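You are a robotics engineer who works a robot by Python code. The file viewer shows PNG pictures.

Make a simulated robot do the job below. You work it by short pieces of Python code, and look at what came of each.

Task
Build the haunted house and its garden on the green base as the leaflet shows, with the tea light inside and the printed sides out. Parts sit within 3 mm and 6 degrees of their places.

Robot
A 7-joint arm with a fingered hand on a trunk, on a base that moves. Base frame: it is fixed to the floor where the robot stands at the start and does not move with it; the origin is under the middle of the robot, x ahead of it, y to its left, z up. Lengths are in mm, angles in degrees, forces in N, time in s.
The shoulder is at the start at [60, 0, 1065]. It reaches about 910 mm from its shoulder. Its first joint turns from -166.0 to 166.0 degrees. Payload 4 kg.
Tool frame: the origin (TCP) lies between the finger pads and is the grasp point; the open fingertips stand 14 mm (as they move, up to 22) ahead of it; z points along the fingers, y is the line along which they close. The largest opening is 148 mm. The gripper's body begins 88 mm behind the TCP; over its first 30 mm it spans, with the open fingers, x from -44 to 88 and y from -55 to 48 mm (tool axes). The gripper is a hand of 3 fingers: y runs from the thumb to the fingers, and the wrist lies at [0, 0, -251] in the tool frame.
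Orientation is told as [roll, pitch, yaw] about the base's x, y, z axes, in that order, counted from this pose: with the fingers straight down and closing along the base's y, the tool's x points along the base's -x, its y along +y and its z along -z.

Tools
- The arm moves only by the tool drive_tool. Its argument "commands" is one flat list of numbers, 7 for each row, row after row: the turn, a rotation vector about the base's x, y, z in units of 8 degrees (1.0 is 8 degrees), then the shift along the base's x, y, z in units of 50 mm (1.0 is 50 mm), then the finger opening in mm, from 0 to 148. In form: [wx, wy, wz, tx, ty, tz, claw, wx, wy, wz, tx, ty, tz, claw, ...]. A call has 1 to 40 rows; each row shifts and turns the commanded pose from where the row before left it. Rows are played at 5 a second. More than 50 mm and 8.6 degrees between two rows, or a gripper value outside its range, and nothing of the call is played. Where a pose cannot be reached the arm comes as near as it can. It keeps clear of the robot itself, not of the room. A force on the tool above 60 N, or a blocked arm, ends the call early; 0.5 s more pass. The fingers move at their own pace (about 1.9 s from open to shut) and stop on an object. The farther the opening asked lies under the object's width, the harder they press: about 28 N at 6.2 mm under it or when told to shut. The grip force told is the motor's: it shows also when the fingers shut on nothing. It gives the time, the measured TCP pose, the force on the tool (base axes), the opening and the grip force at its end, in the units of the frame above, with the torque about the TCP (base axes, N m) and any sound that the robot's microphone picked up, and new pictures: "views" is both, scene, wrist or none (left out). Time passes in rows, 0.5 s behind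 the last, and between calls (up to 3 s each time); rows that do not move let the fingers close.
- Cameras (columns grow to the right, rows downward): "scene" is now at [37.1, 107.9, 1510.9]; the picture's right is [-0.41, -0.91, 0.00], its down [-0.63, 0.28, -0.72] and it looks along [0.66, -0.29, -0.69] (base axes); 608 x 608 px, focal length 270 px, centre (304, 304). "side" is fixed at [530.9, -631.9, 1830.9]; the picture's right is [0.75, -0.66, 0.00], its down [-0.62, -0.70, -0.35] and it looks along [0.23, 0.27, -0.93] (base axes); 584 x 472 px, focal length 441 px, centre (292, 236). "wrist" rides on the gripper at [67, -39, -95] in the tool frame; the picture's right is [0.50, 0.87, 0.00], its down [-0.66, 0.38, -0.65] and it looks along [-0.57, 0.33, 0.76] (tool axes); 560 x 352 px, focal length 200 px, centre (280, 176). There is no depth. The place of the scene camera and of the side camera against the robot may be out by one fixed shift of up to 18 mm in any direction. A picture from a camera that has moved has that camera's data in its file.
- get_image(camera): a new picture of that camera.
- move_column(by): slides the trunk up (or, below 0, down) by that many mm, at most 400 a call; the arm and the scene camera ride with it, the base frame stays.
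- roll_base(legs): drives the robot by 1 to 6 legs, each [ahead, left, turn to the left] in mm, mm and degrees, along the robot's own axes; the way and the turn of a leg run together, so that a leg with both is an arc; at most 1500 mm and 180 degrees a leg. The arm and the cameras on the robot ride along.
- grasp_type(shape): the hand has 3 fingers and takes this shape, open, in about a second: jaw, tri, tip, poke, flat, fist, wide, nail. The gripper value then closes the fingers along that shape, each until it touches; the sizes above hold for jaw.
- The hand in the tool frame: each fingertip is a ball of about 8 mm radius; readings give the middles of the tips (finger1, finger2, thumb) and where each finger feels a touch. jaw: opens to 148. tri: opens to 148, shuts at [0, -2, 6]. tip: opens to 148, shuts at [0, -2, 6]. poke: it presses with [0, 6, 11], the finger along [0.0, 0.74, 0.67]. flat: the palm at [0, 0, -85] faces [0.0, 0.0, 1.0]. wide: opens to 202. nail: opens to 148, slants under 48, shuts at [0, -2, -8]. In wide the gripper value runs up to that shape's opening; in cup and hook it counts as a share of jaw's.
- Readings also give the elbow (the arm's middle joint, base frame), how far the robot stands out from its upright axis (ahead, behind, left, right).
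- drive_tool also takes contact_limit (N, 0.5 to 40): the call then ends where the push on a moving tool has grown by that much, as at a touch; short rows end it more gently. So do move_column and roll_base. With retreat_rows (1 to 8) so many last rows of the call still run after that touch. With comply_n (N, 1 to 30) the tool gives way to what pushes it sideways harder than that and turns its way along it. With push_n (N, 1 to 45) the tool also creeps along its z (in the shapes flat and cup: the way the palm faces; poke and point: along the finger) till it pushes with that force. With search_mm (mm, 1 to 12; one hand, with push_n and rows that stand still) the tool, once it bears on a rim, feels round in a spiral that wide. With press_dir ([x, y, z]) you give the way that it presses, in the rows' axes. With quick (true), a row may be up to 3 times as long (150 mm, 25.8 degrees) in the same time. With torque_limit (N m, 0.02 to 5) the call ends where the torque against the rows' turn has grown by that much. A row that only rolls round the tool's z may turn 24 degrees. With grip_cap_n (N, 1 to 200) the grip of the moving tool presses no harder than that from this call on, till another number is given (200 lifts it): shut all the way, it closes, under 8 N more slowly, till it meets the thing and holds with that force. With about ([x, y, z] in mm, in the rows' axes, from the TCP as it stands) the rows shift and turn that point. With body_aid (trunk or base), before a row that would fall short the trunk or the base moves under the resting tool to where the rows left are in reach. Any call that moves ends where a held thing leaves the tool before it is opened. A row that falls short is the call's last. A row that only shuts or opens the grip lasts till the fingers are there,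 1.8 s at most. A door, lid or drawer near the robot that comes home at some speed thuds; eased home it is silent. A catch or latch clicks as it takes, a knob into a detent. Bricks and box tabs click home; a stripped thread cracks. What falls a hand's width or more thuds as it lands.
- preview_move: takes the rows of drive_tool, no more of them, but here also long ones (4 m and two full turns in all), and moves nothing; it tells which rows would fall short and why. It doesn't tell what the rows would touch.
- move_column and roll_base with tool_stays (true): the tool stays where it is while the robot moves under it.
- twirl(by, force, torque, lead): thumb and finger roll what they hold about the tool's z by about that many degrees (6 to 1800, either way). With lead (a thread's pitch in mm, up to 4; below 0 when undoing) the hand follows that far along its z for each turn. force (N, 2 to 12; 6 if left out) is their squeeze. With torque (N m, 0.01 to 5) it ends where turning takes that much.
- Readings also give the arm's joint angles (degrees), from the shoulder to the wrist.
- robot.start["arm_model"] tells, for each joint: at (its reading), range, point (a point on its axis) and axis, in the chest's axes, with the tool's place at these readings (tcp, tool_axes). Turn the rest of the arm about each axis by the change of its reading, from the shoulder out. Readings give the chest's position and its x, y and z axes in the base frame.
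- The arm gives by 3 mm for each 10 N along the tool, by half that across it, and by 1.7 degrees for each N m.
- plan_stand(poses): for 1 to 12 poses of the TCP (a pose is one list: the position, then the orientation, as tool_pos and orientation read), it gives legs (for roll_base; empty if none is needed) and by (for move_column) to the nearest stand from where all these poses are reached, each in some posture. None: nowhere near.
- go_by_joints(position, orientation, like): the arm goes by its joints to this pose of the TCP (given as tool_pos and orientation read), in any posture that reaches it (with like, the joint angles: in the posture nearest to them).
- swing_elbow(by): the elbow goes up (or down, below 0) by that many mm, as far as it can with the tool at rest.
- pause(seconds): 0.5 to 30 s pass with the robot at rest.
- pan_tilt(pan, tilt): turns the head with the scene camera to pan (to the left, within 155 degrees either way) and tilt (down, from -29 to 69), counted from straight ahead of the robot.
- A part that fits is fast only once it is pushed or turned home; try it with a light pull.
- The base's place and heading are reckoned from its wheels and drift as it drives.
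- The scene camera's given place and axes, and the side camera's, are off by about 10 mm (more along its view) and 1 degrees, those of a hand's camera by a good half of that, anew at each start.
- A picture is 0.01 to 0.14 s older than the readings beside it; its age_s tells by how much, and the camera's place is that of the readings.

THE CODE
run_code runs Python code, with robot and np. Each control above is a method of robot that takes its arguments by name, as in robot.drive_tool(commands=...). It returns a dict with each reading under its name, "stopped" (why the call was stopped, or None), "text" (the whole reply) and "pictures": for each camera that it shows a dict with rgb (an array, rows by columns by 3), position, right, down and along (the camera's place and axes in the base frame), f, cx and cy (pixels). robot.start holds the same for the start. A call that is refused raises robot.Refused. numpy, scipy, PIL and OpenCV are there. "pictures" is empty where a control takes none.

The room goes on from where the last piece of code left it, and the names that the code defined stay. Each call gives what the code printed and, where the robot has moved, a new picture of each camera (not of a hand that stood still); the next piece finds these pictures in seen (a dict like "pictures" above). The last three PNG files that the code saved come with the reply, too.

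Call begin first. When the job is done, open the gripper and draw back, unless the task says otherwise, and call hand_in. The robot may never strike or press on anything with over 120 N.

Request:
begin()

```text
The code runs in /workdir/runs/start0.
t: 0.0
tool_pos: [370.8, -137.2, 1056.4]
orientation: [0.1, 0.0, 0.0]
force: [-0.8, 0.5, -0.1]
torque: [0.0, 0.0, 0.02]
opening: 147.8
finger_force: 0.0
shape: jaw
fingertips: [[71.4, 40.6, 6.2], [-71.9, 41.0, 5.3], [0.5, -82.3, 6.6]]
joint angles: [-17.2, -1.7, -40.4, 114.7, -1.2, 66.6, -112.7]
elbow: [81.7, -17.0, 1402.9]
trunk travel left (down, up): [-500.0, 90.0]
robot x, y, heading: [0.3, -0.4, -0.3]
stands out: [454.0, 285.0, 309.0, 261.0]
chest position: [0.4, -0.3, 1064.7]
chest axes: [[1.0, 0.0, 0.0], [0.0, 1.0, 0.0], [0.0, 0.0, 1.0]]
head pan, tilt: [-23.9, 43.8]
at 0 s; pictures: scene, wrist, side
```

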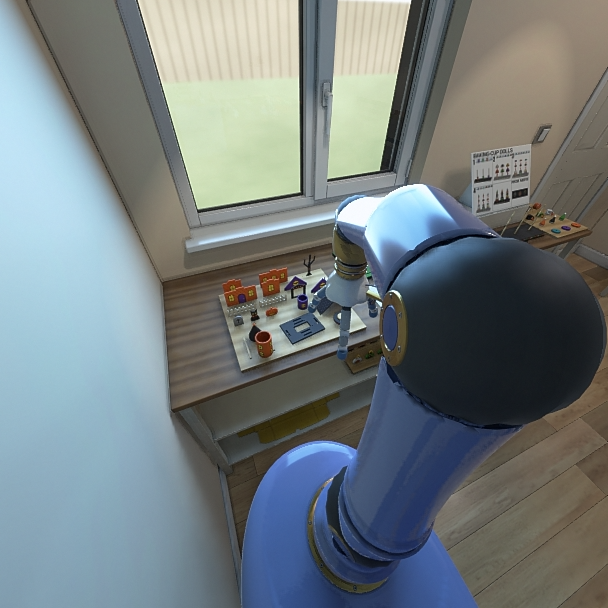

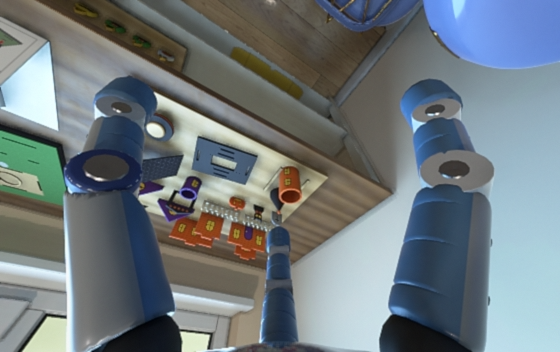

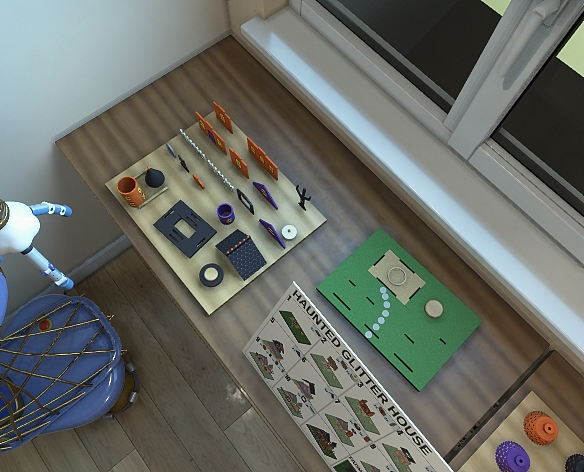

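```python
import time, os
print(robot.start.keys())
for k,v in robot.start.items():
    if k not in('pictures','text'): print(k,v)
for c,p in robot.start['pictures'].items():
    print(c,{k:(v if k!='rgb' else v.shape) for k,v in p.items()})
from PIL import Image
import cv2
def save(rgb,name,box=None,s=1):
    im=Image.fromarray(np.asarray(rgb).astype(np.uint8))
    if box: im=im.crop(box)
    im=im.resize((int(im.width*s),int(im.height*s)),Image.LANCZOS)
    im.save(name)
p=robot.start['pictures']
save(p['side']['rgb'],'a.png',(90,80,350,330),4)
save(p['side']['rgb'],'b.png',(230,210,500,472),4)
print([m for m in dir(robot) if not m.startswith('_')])
```

```text
dict_keys(['stopped', 'text', 't', 'tool_pos', 'orientation', 'force', 'torque', 'opening', 'finger_force', 'shape', 'fingertips', 'joint angles', 'elbow', 'trunk travel left (down, up)', 'robot x, y, heading', 'stands out', 'chest position', 'chest axes', 'head pan, tilt', 'pictures', 'arm_model'])
stopped None
t 0.0
tool_pos [370.8, -137.2, 1056.4]
orientation [0.1, 0.0, 0.0]
force [-0.8, 0.5, -0.1]
torque [0.0, 0.0, 0.02]
opening 147.8
finger_force 0.0
shape jaw
fingertips [[71.4, 40.6, 6.2], [-71.9, 41.0, 5.3], [0.5, -82.3, 6.6]]
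joint angles [-17.2, -1.7, -40.4, 114.7, -1.2, 66.6, -112.7]
elbow [81.7, -17.0, 1402.9]
trunk travel left (down, up) [-500.0, 90.0]
robot x, y, heading [0.3, -0.4, -0.3]
stands out [454.0, 285.0, 309.0, 261.0]
chest position [0.4, -0.3, 1064.7]
chest axes [[1.0, 0.0, 0.0], [0.0, 1.0, 0.0], [0.0, 0.0, 1.0]]
head pan, tilt [-23.9, 43.8]
arm_model {'at': [-17.17, -1.65, -40.37, 114.67, -1.17, 66.6, -112.72], 'range': [[-164.0, 164.0], [-84.0, 118.0], [-147.0, 147.0], [2.0, 147.0], [-164.0, 164.0], [-115.0, 115.0], [-172.0, 172.0]], 'point': [[60.0, 0.0, -161.7], [60.0, 0.0, 0.2], [57.2, -0.9, 101.1], [84.3, -17.3, 337.5], [185.0, -60.3, 329.9], [371.1, -138.2, 242.5], [371.1, -138.2, 172.5]], 'axis': [[0.0, 0.0, -1.0], [-0.2952, 0.9554, 0.0], [-0.0276, -0.0086, 0.9996], [0.3936, 0.9191, 0.0187], [0.8465, -0.3544, -0.3972], [0.3862, 0.9224, 0.0], [0.0, 0.0001, -1.0]], 'slides': [False, False, False, False, False, False, False], 'tcp': [371.1, -138.2, -8.2], 'tool_axes': [[-1.0, 0.0, 0.0], [0.0, 1.0, 0.0001], [0.0, 0.0001, -1.0]]}
scene {'position': array([  37.1,  107.9, 1510.9]), 'right': array([-0.4057, -0.914 ,  0.    ]), 'down': array([-0.6321,  0.2806, -0.7223]), 'along': array([ 0.6602, -0.2931, -0.6915]), 'f': 269.9, 'cx': 304.0, 'cy': 304.0, 'age_s': 0.133, 'rgb': (608, 608, 3)}
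wrist {'position': array([ 301.6, -177.7, 1150.3]), 'right': array([-4.983e-01,  8.670e-01, -7.000e-04]), 'down': array([0.6548, 0.3769, 0.6551]), 'along': array([ 0.5682,  0.326 , -0.7556]), 'f': 199.6, 'cx': 280.0, 'cy': 176.0, 'age_s': 0.128, 'rgb': (352, 560, 3)}
side {'position': array([ 530.9, -631.9, 1830.9]), 'right': array([ 0.7528, -0.6582,  0.    ]), 'down': array([-0.6154, -0.7038, -0.3549]), 'along': array([ 0.2336,  0.2672, -0.9349]), 'f': 440.9, 'cx': 292.0, 'cy': 236.0, 'age_s': 0.116, 'rgb': (472, 584, 3)}
['Refused', 'start']
at 0 s; pictures: a.png, b.png
```

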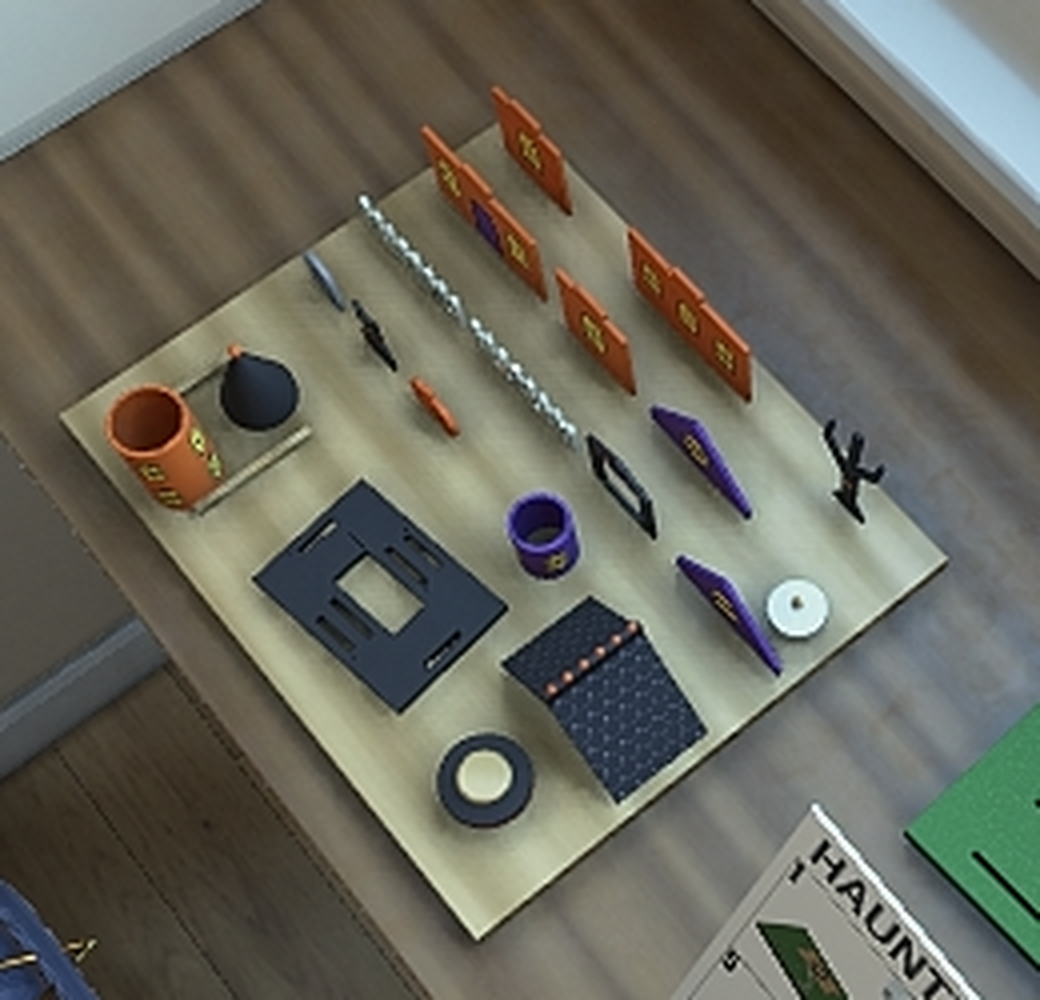

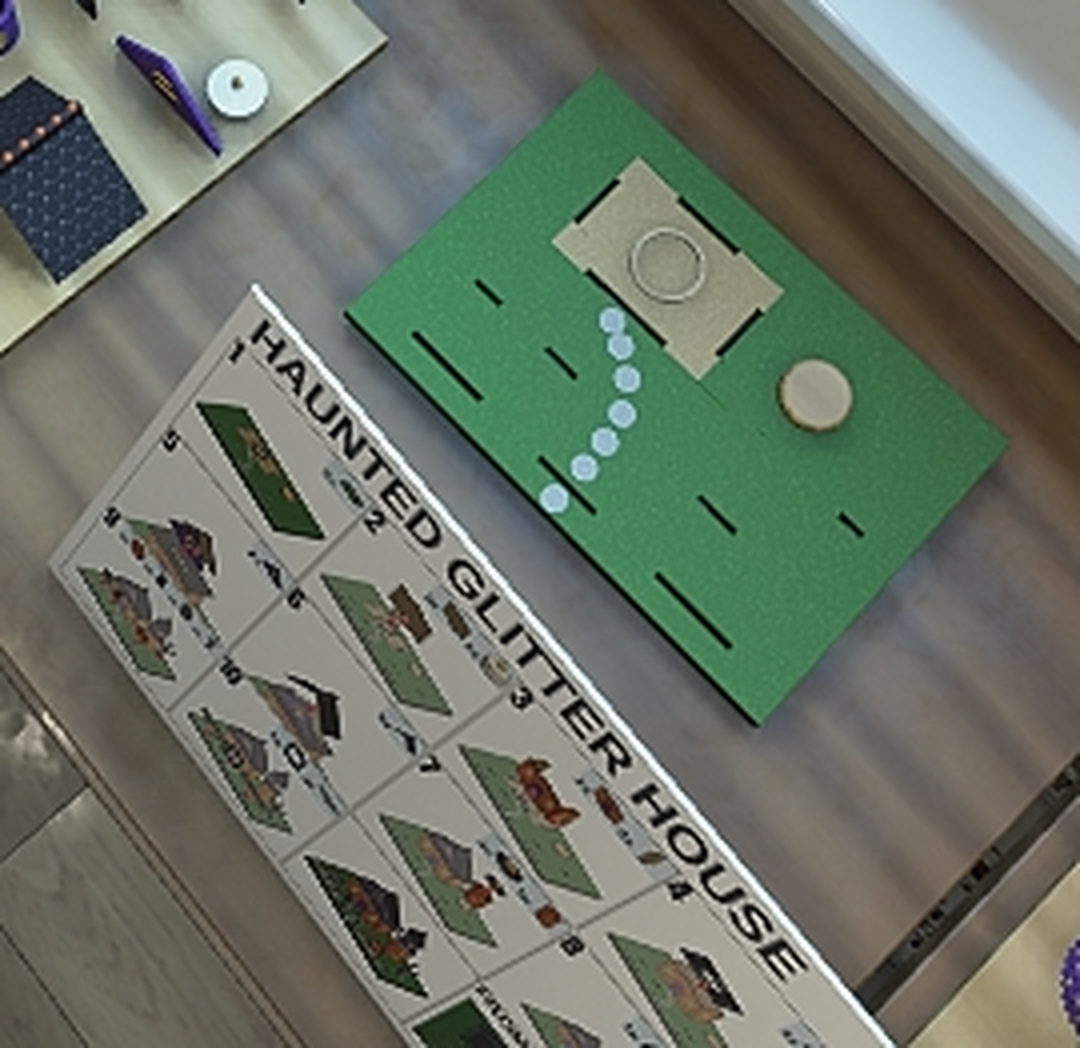

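```python
from scipy.spatial.transform import Rotation as Rot
np.set_printoptions(precision=1,suppress=True,linewidth=150)
def ray(p,u,v):
    d=np.array(p['along'])+np.array(p['right'])*(u-p['cx'])/p['f']+np.array(p['down'])*(v-p['cy'])/p['f']
    return np.array(p['position'],float),d/np.linalg.norm(d)
def onz(p,u,v,z):
    o,d=ray(p,u,v); return o+d*(z-o[2])/d[2]
def proj(p,X):
    X=np.asarray(X,float)-np.array(p['position']); z=X@np.array(p['along'])
    return np.stack([p['cx']+p['f']*(X@np.array(p['right']))/z,p['cy']+p['f']*(X@np.array(p['down']))/z],-1)
def tri(obs):
    A=np.zeros((3,3));b=np.zeros(3);rs=[]
    for p,u,v in obs:
        o,d=ray(p,u,v);M=np.eye(3)-np.outer(d,d);A+=M;b+=M@o;rs.append((o,M))
    X=np.linalg.solve(A,b)
    return X,[round(float(np.linalg.norm(M@(X-o))),1) for o,M in rs]
P0=robot.start['pictures']
print(tri([(P0['side'],105,183),(P0['scene'],241,372),(P0['wrist'],328,178)]))
print(tri([(P0['side'],213,111),(P0['scene'],219,296)]))
print(tri([(P0['side'],55,141),(P0['scene'],171,411),(P0['wrist'],393,193)]))
for n,uv in dict(t1=(105,183),t2=(213,111),t3=(327,220),t4=(209,315),g1=(316,289),g2=(380,227),g3=(482,320),g4=(420,391),l1=(242,351),tab=(55,141),tab2=(230,34),tab3=(551,350)).items():
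    print(n,onz(P0['side'],*uv,780))
r=robot.pan_tilt(pan=-60,tilt=35)
print(r['text'])
```

```text
(array([522.6,  95.6, 790.6]), [8.5, 6.7, 12.2])
(array([869.5,  89.4, 812.2]), [7.1, 7.1])
(array([491.1, 308. , 769.9]), [13.4, 7.1, 15.7])
t1 [517.1 111.3 780. ]
t2 [875.  104.6 780. ]
t3 [ 890.7 -357.8  780. ]
t4 [ 511.6 -353.   780. ]
g1 [ 746.6 -474.1  780. ]
g2 [ 980.  -461.8  780. ]
g3 [ 992.9 -789.7  780. ]
g4 [ 764.8 -801.8  780. ]
l1 [ 518.3 -470.   780. ]
tab [483.8 314.  780. ]
tab2 [1088.4  296.4  780. ]
tab3 [1059.8 -940.4  780. ]
t: 1.4
tool_pos: [370.8, -137.2, 1056.4]
orientation: [0.1, 0.0, 0.0]
force: [-1.0, -0.6, -0.1]
torque: [0.0, -0.02, -0.02]
opening: 147.8
finger_force: 0.0
shape: jaw
fingertips: [[71.4, 40.6, 6.2], [-71.9, 41.0, 5.3], [0.5, -82.3, 6.6]]
joint angles: [-17.2, -1.7, -40.4, 114.7, -1.2, 66.6, -112.7]
elbow: [81.7, -17.0, 1402.9]
trunk travel left (down, up): [-500.0, 90.0]
robot x, y, heading: [0.3, -0.4, -0.3]
stands out: [454.0, 285.0, 365.0, 261.0]
chest position: [0.4, -0.3, 1064.7]
chest axes: [[1.0, 0.0, 0.0], [0.0, 1.0, 0.0], [0.0, 0.0, 1.0]]
head pan, tilt: [-60.0, 35.1]
at 1 s; pictures: scene, wrist, side
```

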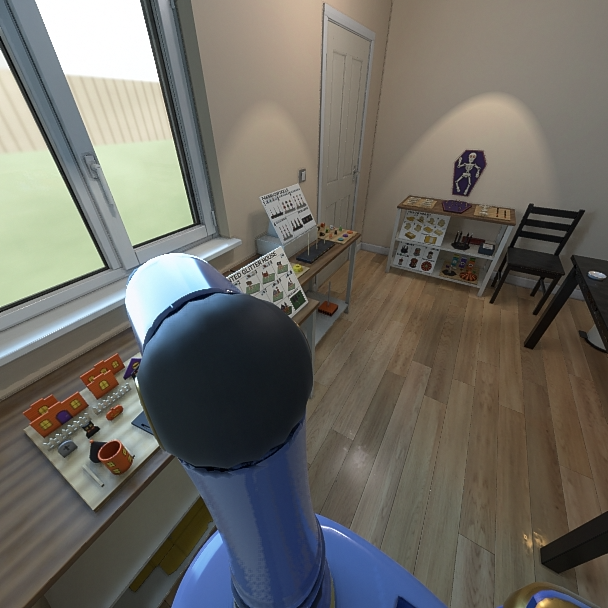

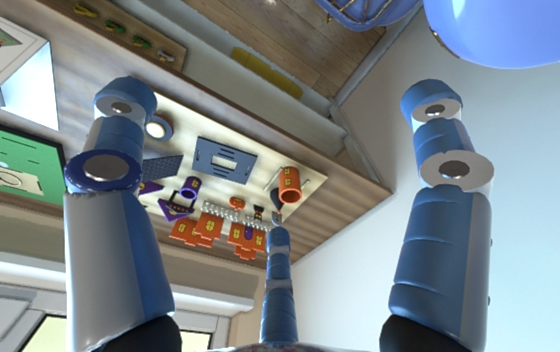

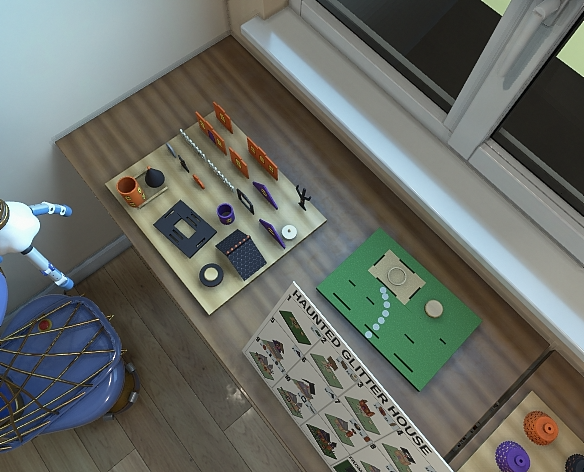

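```python
p=seen['scene']
print(onz(p,545,560,0),onz(p,527,345,0),onz(p,318,355,0))
r=robot.pan_tilt(pan=-110,tilt=55)
save(r['pictures']['scene']['rgb'],'a.png',None,1.5)
p=r['pictures']['scene']
r=robot.pan_tilt(pan=-90,tilt=69)
save(r['pictures']['scene']['rgb'],'b.png',None,1.5)
```

```text
[-722.5 -720.8    0. ] [ -767.3 -2234.2     0. ] [  646.4 -1289.8     0. ]
at 4 s; pictures: scene, wrist, side, a.png, b.png
```

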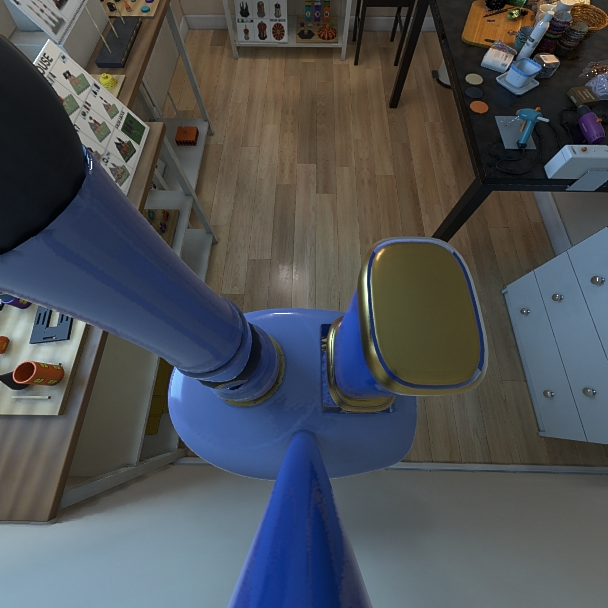

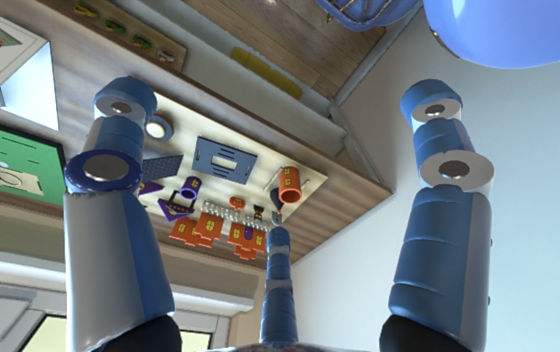

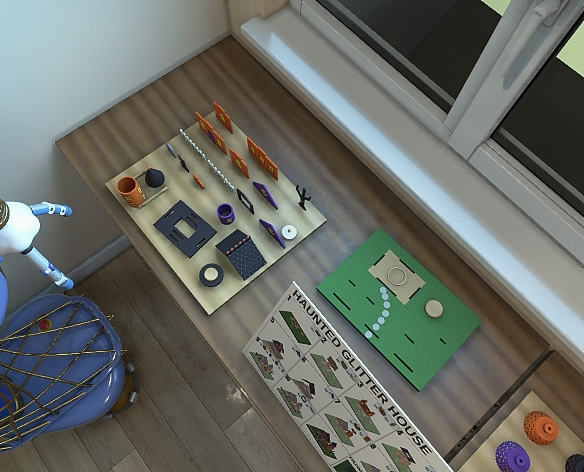

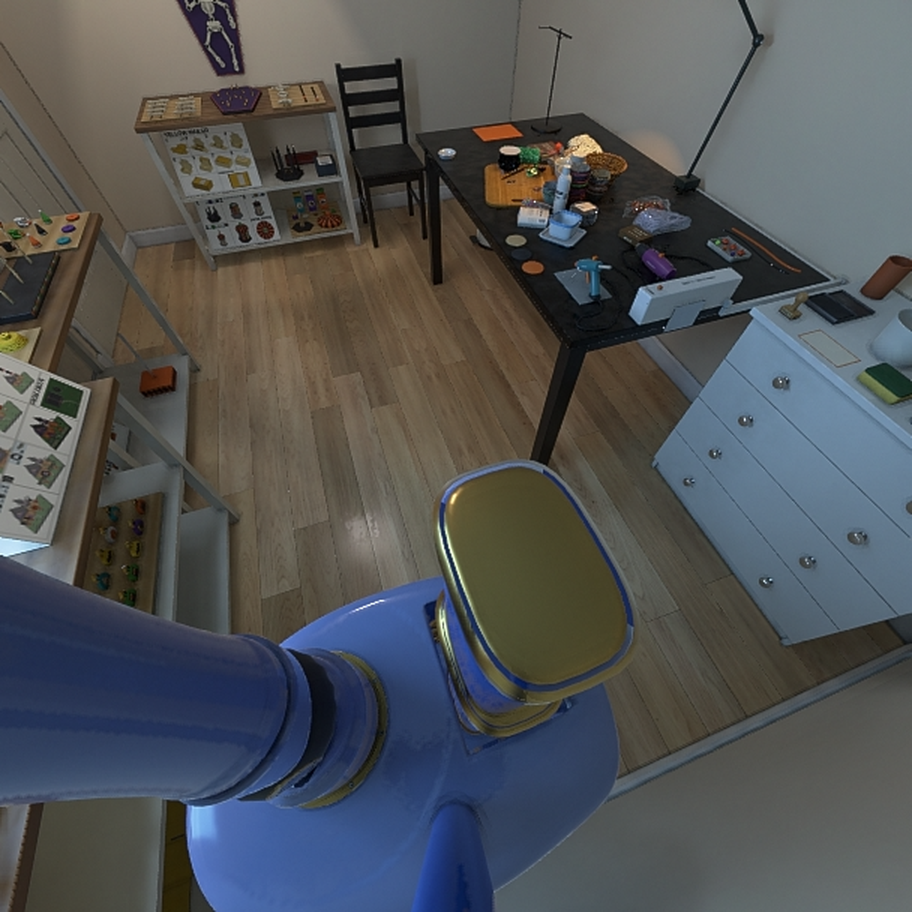

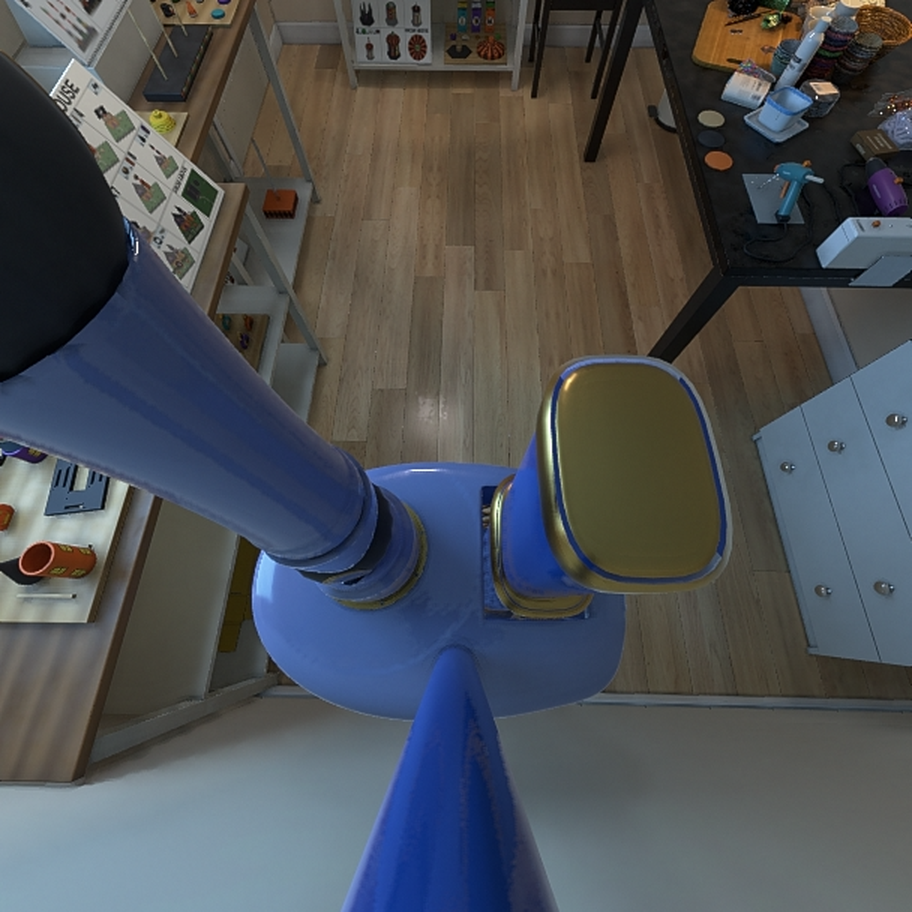

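```python
R0=np.diag([-1.,1,-1])
def o2R(o): return Rot.from_euler('xyz',o,degrees=True).as_matrix()@R0
def R2o(R): return Rot.from_matrix(R@R0).as_euler('xyz',degrees=True)
S={'r':r,'claw':148}
def upd(r):
    S['r']=r
    return r
def cur():
    r=S['r']; return np.array(r['tool_pos'],float),o2R(r['orientation'])
def brief(r=None):
    r=r or S['r']
    print('t',r['t'],'pos',r['tool_pos'],'ori',r['orientation'],'F',r['force'],'T',r['torque'],'open',r['opening'],'gf',r['finger_force'],'stop',r['stopped'])
def rows_to(p0,Ra,p1,Rb,claw,step=40,ang=7):
    rv=Rot.from_matrix(Rb@Ra.T).as_rotvec(degrees=True); d=np.array(p1,float)-p0
    n=max(1,int(np.ceil(max(np.linalg.norm(d)/step,np.linalg.norm(rv)/ang))))
    return [list(rv/n/8)+list(d/n/50)+[claw] for i in range(n)]
def flat(rows): return [float(x) for r_ in rows for x in r_]
def move(p=None,R=None,claw=None,step=40,ang=7,views=None,quiet=False,**kw):
    p0,Ra=cur()
    if p is None: p=p0
    if R is None: R=Ra
    R=np.array(R,float)
    if R.shape==(3,): R=o2R(R)
    if claw is not None: S['claw']=claw
    rows=rows_to(p0,Ra,p,R,S['claw'],step,ang)
    for i in range(0,len(rows),40):
        a=dict(commands=flat(rows[i:i+40]),**kw)
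        if views and i+40>=len(rows): a['views']=views
        r=upd(robot.drive_tool(**a))
        if r['stopped']: break
    if not quiet or r['stopped']: brief(r)
    return r
def prev(p,R):
    p0,Ra=cur(); R=np.array(R,float)
    if R.shape==(3,): R=o2R(R)
    rows=rows_to(p0,Ra,p,R,S['claw'],40,7)
    if len(rows)>40: rows=rows_to(p0,Ra,p,R,S['claw'],100,20)
    return robot.preview_move(commands=flat(rows))['text']
r=upd(robot.roll_base(legs=[[0,-790,0]]))
print(r['text'])
r=upd(robot.pan_tilt(pan=0,tilt=42))
save(r['pictures']['scene']['rgb'],'a.png',(150,180,460,430),3.5)
```

```text
t: 9.1
tool_pos: [367.2, -920.5, 1056.7]
orientation: [0.1, 0.0, -0.3]
force: [0.0, -0.8, 0.6]
torque: [0.03, 0.04, -0.02]
opening: 147.8
finger_force: 0.1
shape: jaw
fingertips: [[71.4, 40.6, 6.2], [-71.9, 41.0, 5.3], [0.5, -82.3, 6.6]]
joint angles: [-17.2, -1.6, -40.4, 114.7, -1.1, 66.6, -112.7]
elbow: [80.9, -799.4, 1401.7]
trunk travel left (down, up): [-500.0, 90.0]
robot x, y, heading: [-1.4, -781.2, -0.3]
stands out: [454.0, 285.0, 292.0, 292.0]
chest position: [-3.4, -782.3, 1064.2]
chest axes: [[1.0, -0.0048, 0.0], [0.0048, 1.0, 0.0004], [0.0, -0.0004, 1.0]]
head pan, tilt: [-90.0, 68.7]
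at 11 s; pictures: scene, wrist, side, a.png
```

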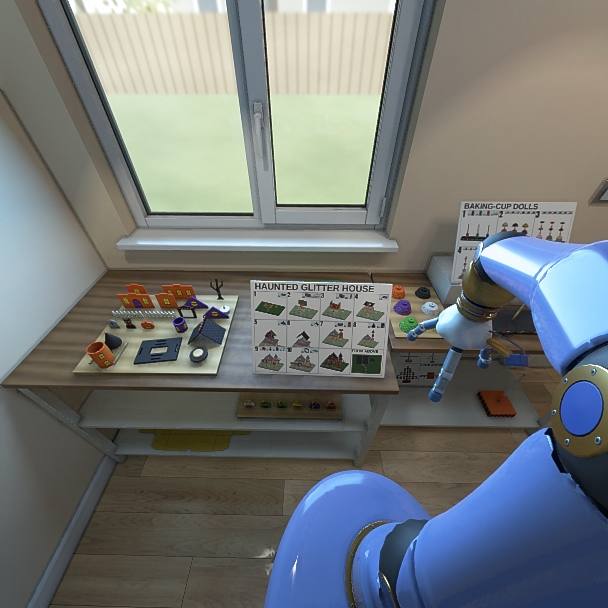

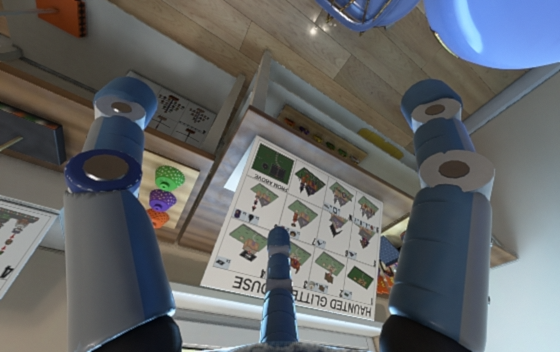

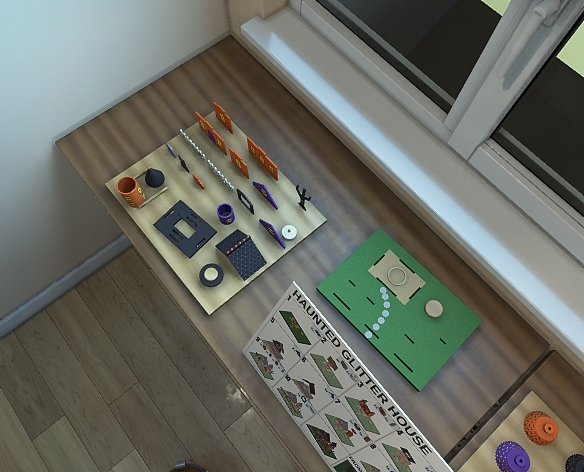

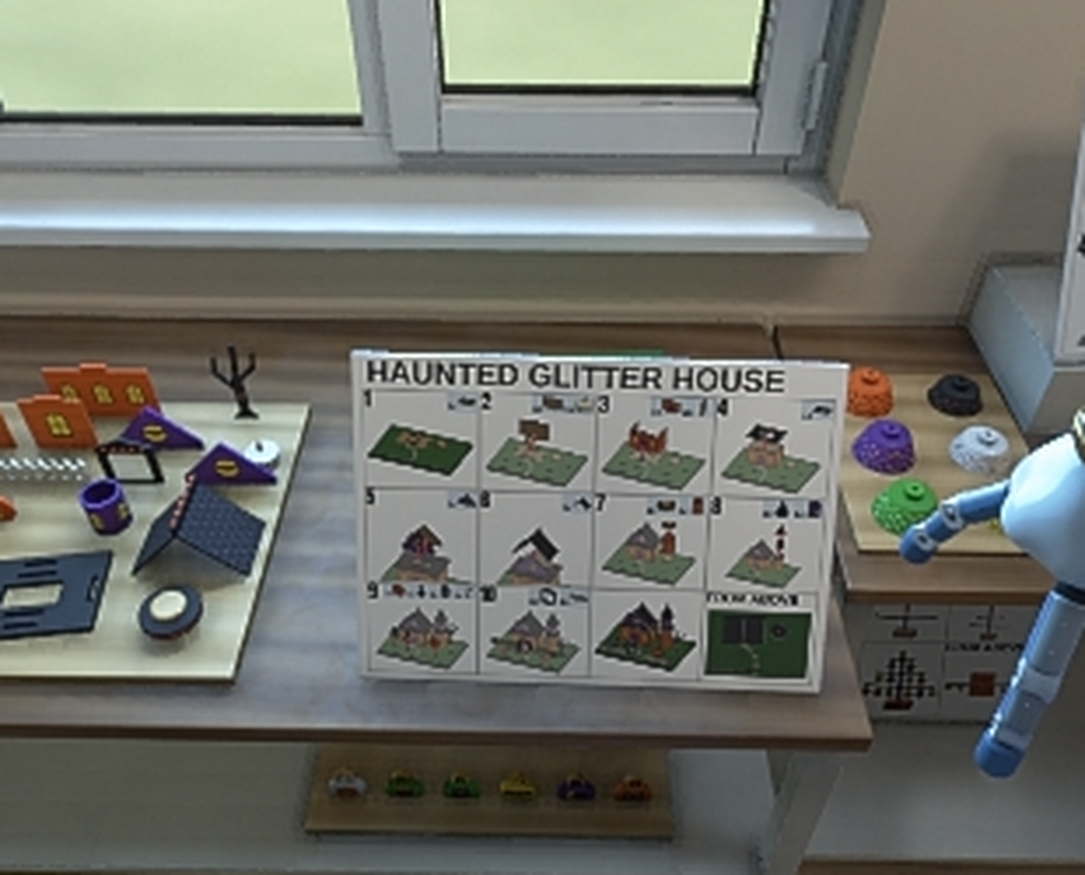

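```python
sc,w,sd=seen['scene'],seen['wrist'],seen['side']
print('TL',tri([(sc,250.5,280.5),(sd,293.5,281.5),(w,374,322)]))
print('BL',tri([(sc,253,373.5),(sd,242,351),(w,384,190)]))
print('TR',tri([(sc,392.5,284),(w,200,283)]))
print('BR',tri([(sc,384,377.5),(w,257,136)]))
print('tray near right',tri([(sc,217,374.5),(sd,209,315)]))
print('tray far right',tri([(sc,238.5,295.5),(sd,327,220)]))
print('table corner',tri([(sc,398,391.5),(w,245,106)]))
print(w['position'],w['along'])
```

```text
TL (array([ 682.5, -476.8, 1025.2]), [8.8, 9.5, 8.2])
BL (array([ 526.3, -470.8,  743. ]), [28.3, 10.6, 24.2])
TR (array([ 687.7, -899.8, 1013.2]), [3.6, 3.6])
BR (array([ 525.6, -891.9,  756.9]), [6.3, 6.3])
tray near right (array([ 512.8, -366. ,  810.1]), [4.9, 4.9])
tray far right (array([ 879.4, -369.8,  813.5]), [3.2, 3.2])
table corner (array([ 493.9, -939.1,  721.3]), [9.0, 9.0])
[ 299.7 -959.9 1150.8] [ 0.6  0.3 -0.8]
at 11 s; pictures: none, as the robot has not moved
```

```python
def Rx(a): return Rot.from_euler('x',a,degrees=True).as_matrix()
def Ry(a): return Rot.from_euler('y',a,degrees=True).as_matrix()
def Rz(a): return Rot.from_euler('z',a,degrees=True).as_matrix()
RL=Ry(-40)@Rz(-30)@R0
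print(RL[:,2])
print(prev([450,-690,1030],RL))
```

```text
[ 0.6  0.  -0.8]
every row is in reach
fingertips at the last pose, as now bent (base frame): [[422.0, -620.0, 1000.0], [516.0, -691.0, 1079.0], [422.0, -762.0, 1000.0]]
at 11 s; pictures: scene, wrist, side
```

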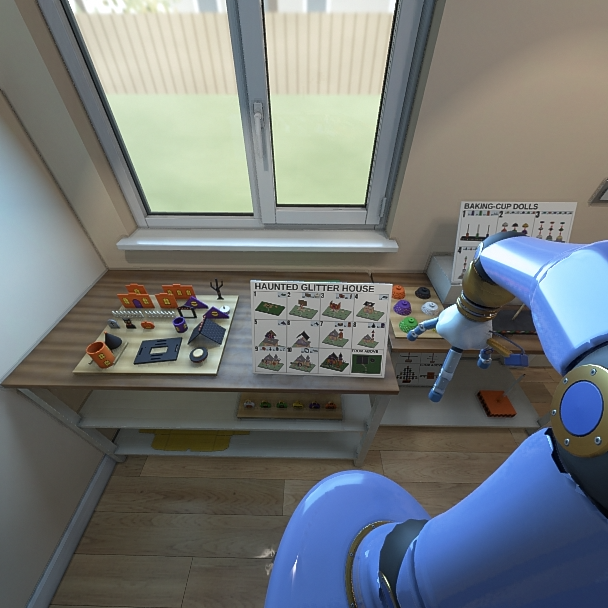

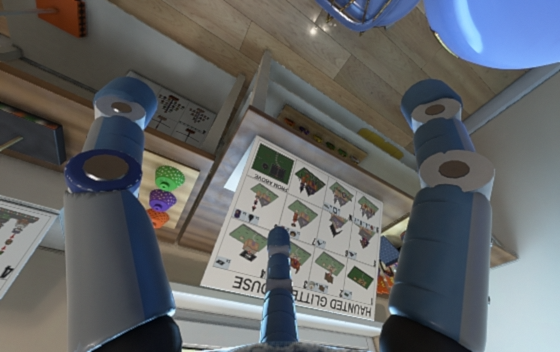

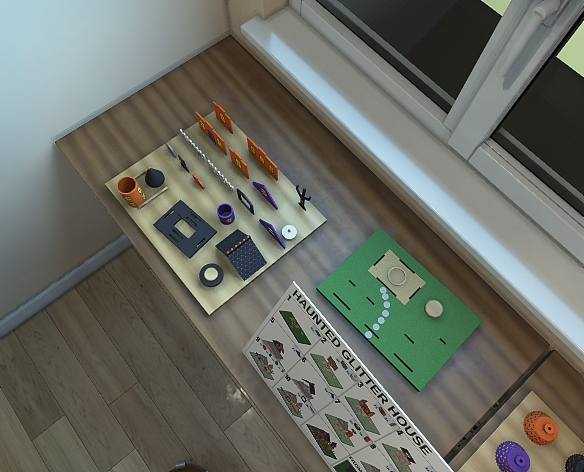

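```python
LP=[]
def shot(cam='wrist'):
    r=robot.get_image(camera=cam); return r['pictures'][cam]
move([450,-690,1030],RL); LP.append(shot())
move([450,-600,1000],RL); LP.append(shot())
move([450,-780,1000],RL); LP.append(shot())
for i,p in enumerate(LP): save(p['rgb'],'abc'[i]+'.png',None,2)
```

```text
t 13.3 pos [447.4, -690.9, 1030.3] ori [22.5, -34.0, -36.8] F [0.5, -0.4, 0.3] T [-0.02, 0.0, 0.0] open 147.8 gf 0.0 stop None
t 15.1 pos [450.9, -600.0, 1000.4] ori [22.8, -33.7, -37.1] F [0.2, -0.2, 0.3] T [0.03, 0.01, -0.04] open 147.8 gf 0.1 stop None
t 16.8 pos [451.7, -778.9, 1000.1] ori [22.9, -33.6, -37.1] F [0.6, -1.0, -0.3] T [0.03, -0.02, 0.01] open 147.8 gf 0.1 stop None
at 17 s; pictures: scene, wrist, side, a.png, b.png, c.png
```

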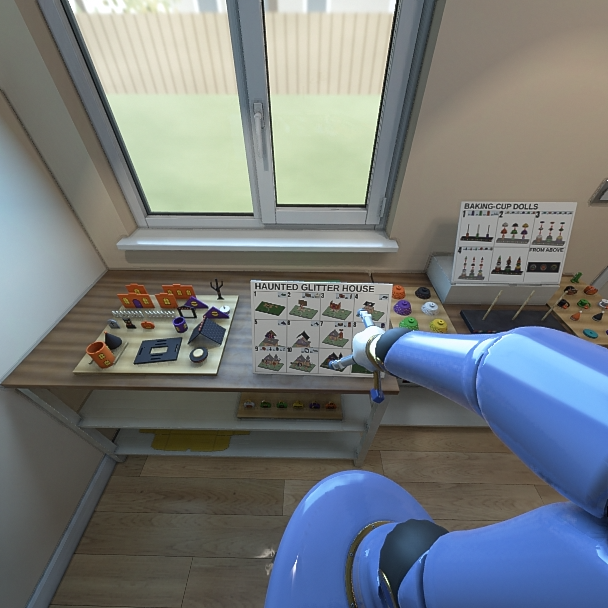

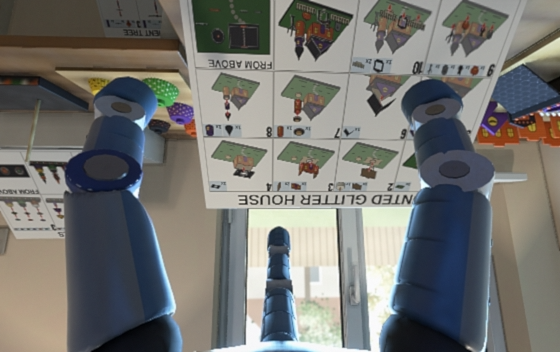

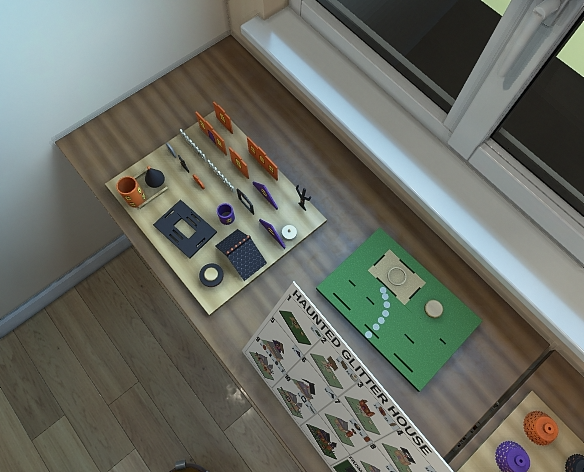

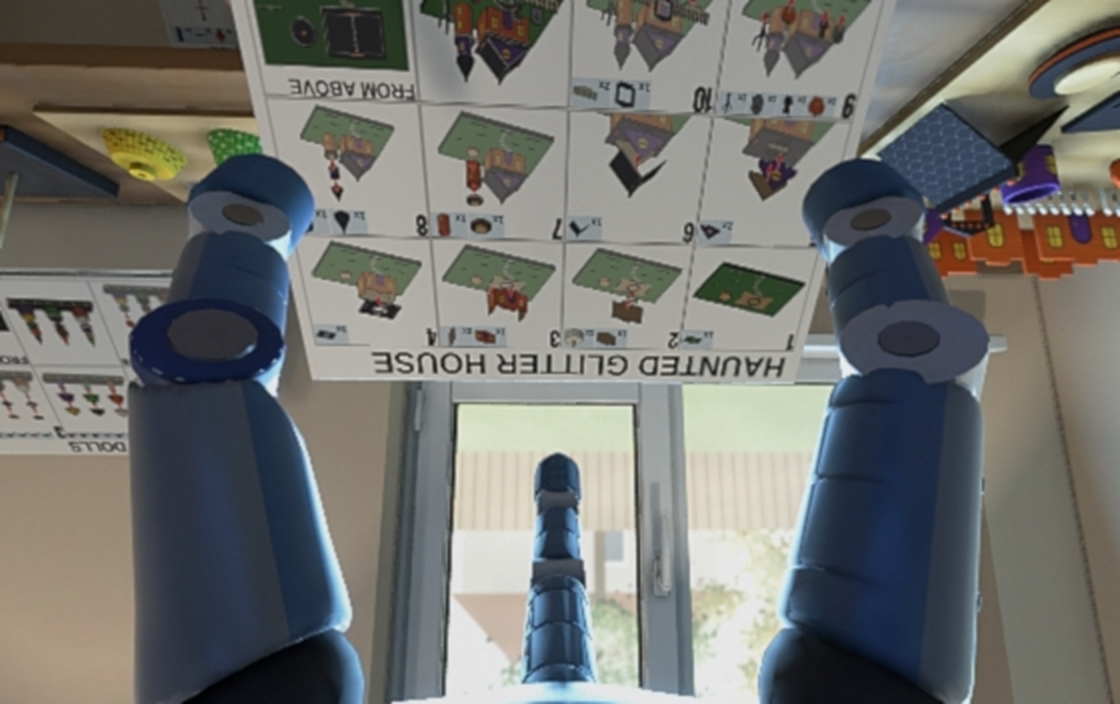

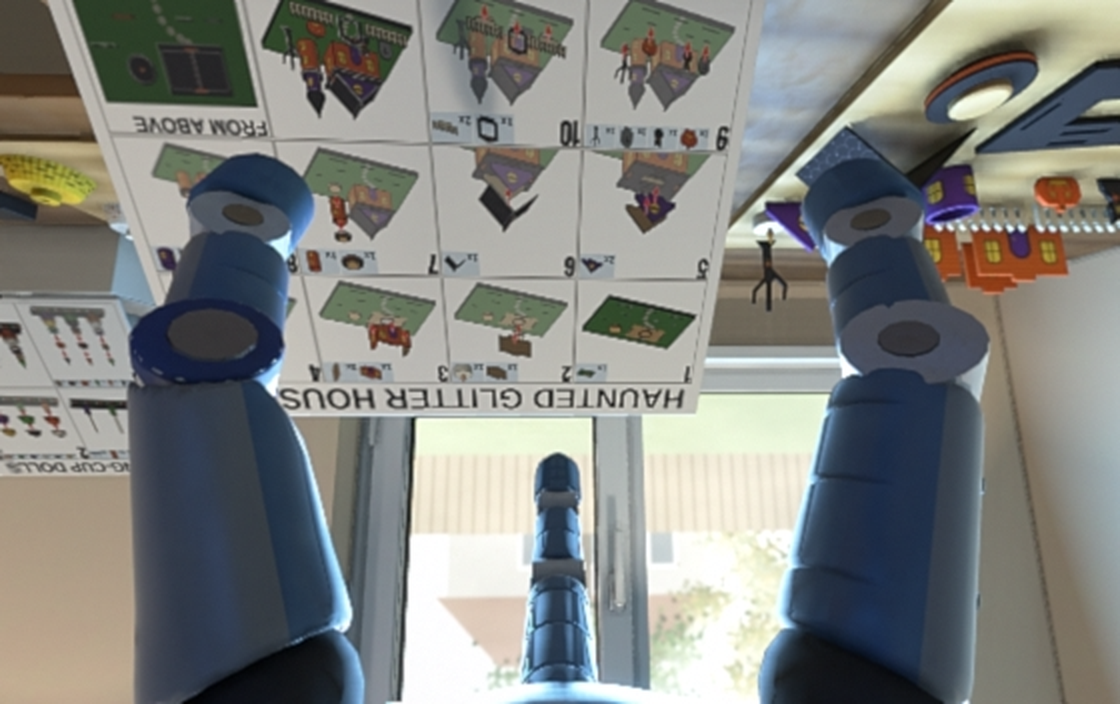

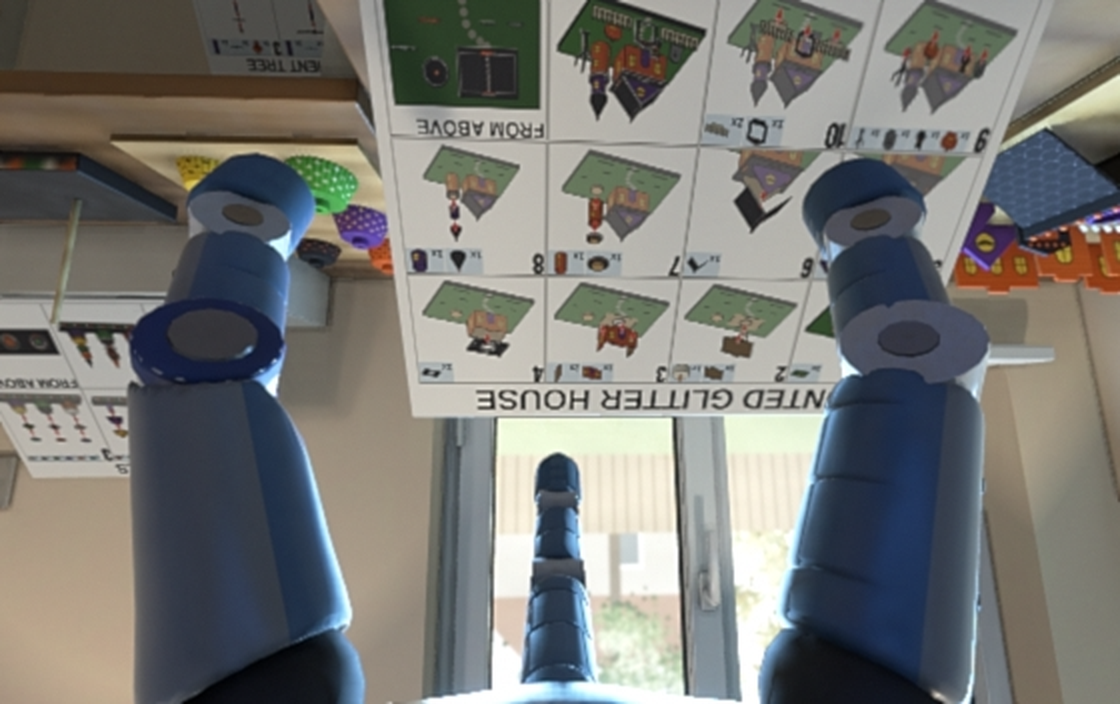

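```python
def match(pa,pb,up=2):
    sift=cv2.SIFT_create()
    g=[cv2.resize(cv2.cvtColor(np.asarray(p['rgb']).astype(np.uint8),cv2.COLOR_RGB2GRAY),None,fx=up,fy=up,interpolation=cv2.INTER_CUBIC) for p in (pa,pb)]
    (ka,da),(kb,db)=[sift.detectAndCompute(x,None) for x in g]
    m=cv2.BFMatcher().knnMatch(da,db,k=2)
    out=[]
    for a,b in m:
        if a.distance<0.75*b.distance:
            out.append(((np.array(ka[a.queryIdx].pt)+0.5)/up,(np.array(kb[a.trainIdx].pt)+0.5)/up))
    return out
pts=[]
for i,j in((0,1),(0,2),(1,2)):
    for a,b in match(LP[i],LP[j]):
        if np.linalg.norm(a-b)<10: continue
        X,e=tri([(LP[i],*a),(LP[j],*b)])
        if max(e)<1.5 and 500<X[0]<720 and -900<X[1]<-470: pts.append(X)
pts=np.array(pts);print(len(pts))
keep=np.ones(len(pts),bool)
for it in range(6):
    c=pts[keep].mean(0);n=np.linalg.svd(pts[keep]-c)[2][2];d=(pts-c)@n;keep=np.abs(d)<max(2.5*d[keep].std(),1)
if n[2]<0:n=-n
print(c,n*100,d[keep].std(),keep.sum())
Lc,Ln=c,n
def onplane(p,u,v,c,n):
    o,d=ray(p,u,v); return o+d*((c-o)@n)/(d@n)
print(onplane(LP[0],156,189.5,c,n),onplane(LP[0],398,191,c,n))
print(onplane(w,257,136,c,n),onplane(w,200,283,c,n))
```

```text
960
[ 604.  -685.5  895.4] [-85.7   3.   51.5] 7.006254681620428 953
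[ 672.6 -906.3 1022.6] [ 687.3 -477.  1021.8]
[ 516.1 -894.   761.3] [ 669.3 -900.6 1016.7]
at 17 s; pictures: none, as the robot has not moved
```

```python
Lu=np.cross([0,0,1],Ln);Lu/=np.linalg.norm(Lu)   # to the reader's right
Lv=np.cross(Ln,Lu)
print(Lu*100,Lv*100)
TLc=np.array([687.3,-477,1021.8])
def rect(p,c,u,v,w,h,res):
    xs=(np.arange(int(w/res))+0.5)*res-w/2; ys=h/2-(np.arange(int(h/res))+0.5)*res
    X=np.asarray(c)+xs[None,:,None]*np.asarray(u)+ys[:,None,None]*np.asarray(v)
    uv=proj(p,X).astype(np.float32)-0.5
    return cv2.remap(np.asarray(p['rgb']).astype(np.uint8),uv[...,0],uv[...,1],cv2.INTER_CUBIC)
RL=Ry(-57)@Rz(-30)@R0
PAN={}
def panel_c(i,j): return TLc+Lu*(12+101.5*(j+0.5))-Lv*(38+86*(i+0.5))
def look_panel(i,j):
    c=panel_c(i,j)
    move(c+Lv*30+Ln*48,RL,quiet=True); robot.pause(seconds=0.5)
    PAN[i,j]=shot()
    return rect(PAN[i,j],c,Lu,Lv,115,100,0.16)
c=panel_c(0,0)
print(prev(c+Lv*30+Ln*100,RL))
move(c+Lv*30+Ln*110,RL)
ims=[look_panel(0,j) for j in range(4)]
brief()
save(np.hstack(ims[:2]),'a.png');save(np.hstack(ims[2:]),'b.png')
```

```text
[ -3.5 -99.9   0. ] [51.4 -1.8 85.7]
every row is in reach
fingertips at the last pose, as now bent (base frame): [[556.0, -466.0, 992.0], [623.0, -537.0, 1095.0], [556.0, -608.0, 992.0]]
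t 19.2 pos [562.8, -537.1, 1036.0] ori [37.5, -46.6, -46.7] F [-0.2, 0.0, 0.9] T [-0.03, -0.04, 0.02] open 147.8 gf 0.0 stop None
t 25.4 pos [607.8, -840.9, 1002.2] ori [37.4, -46.6, -46.7] F [0.2, -0.7, -0.7] T [0.0, -0.03, -0.02] open 147.8 gf 0.0 stop None
at 26 s; pictures: scene, wrist, side, a.png, b.png
```

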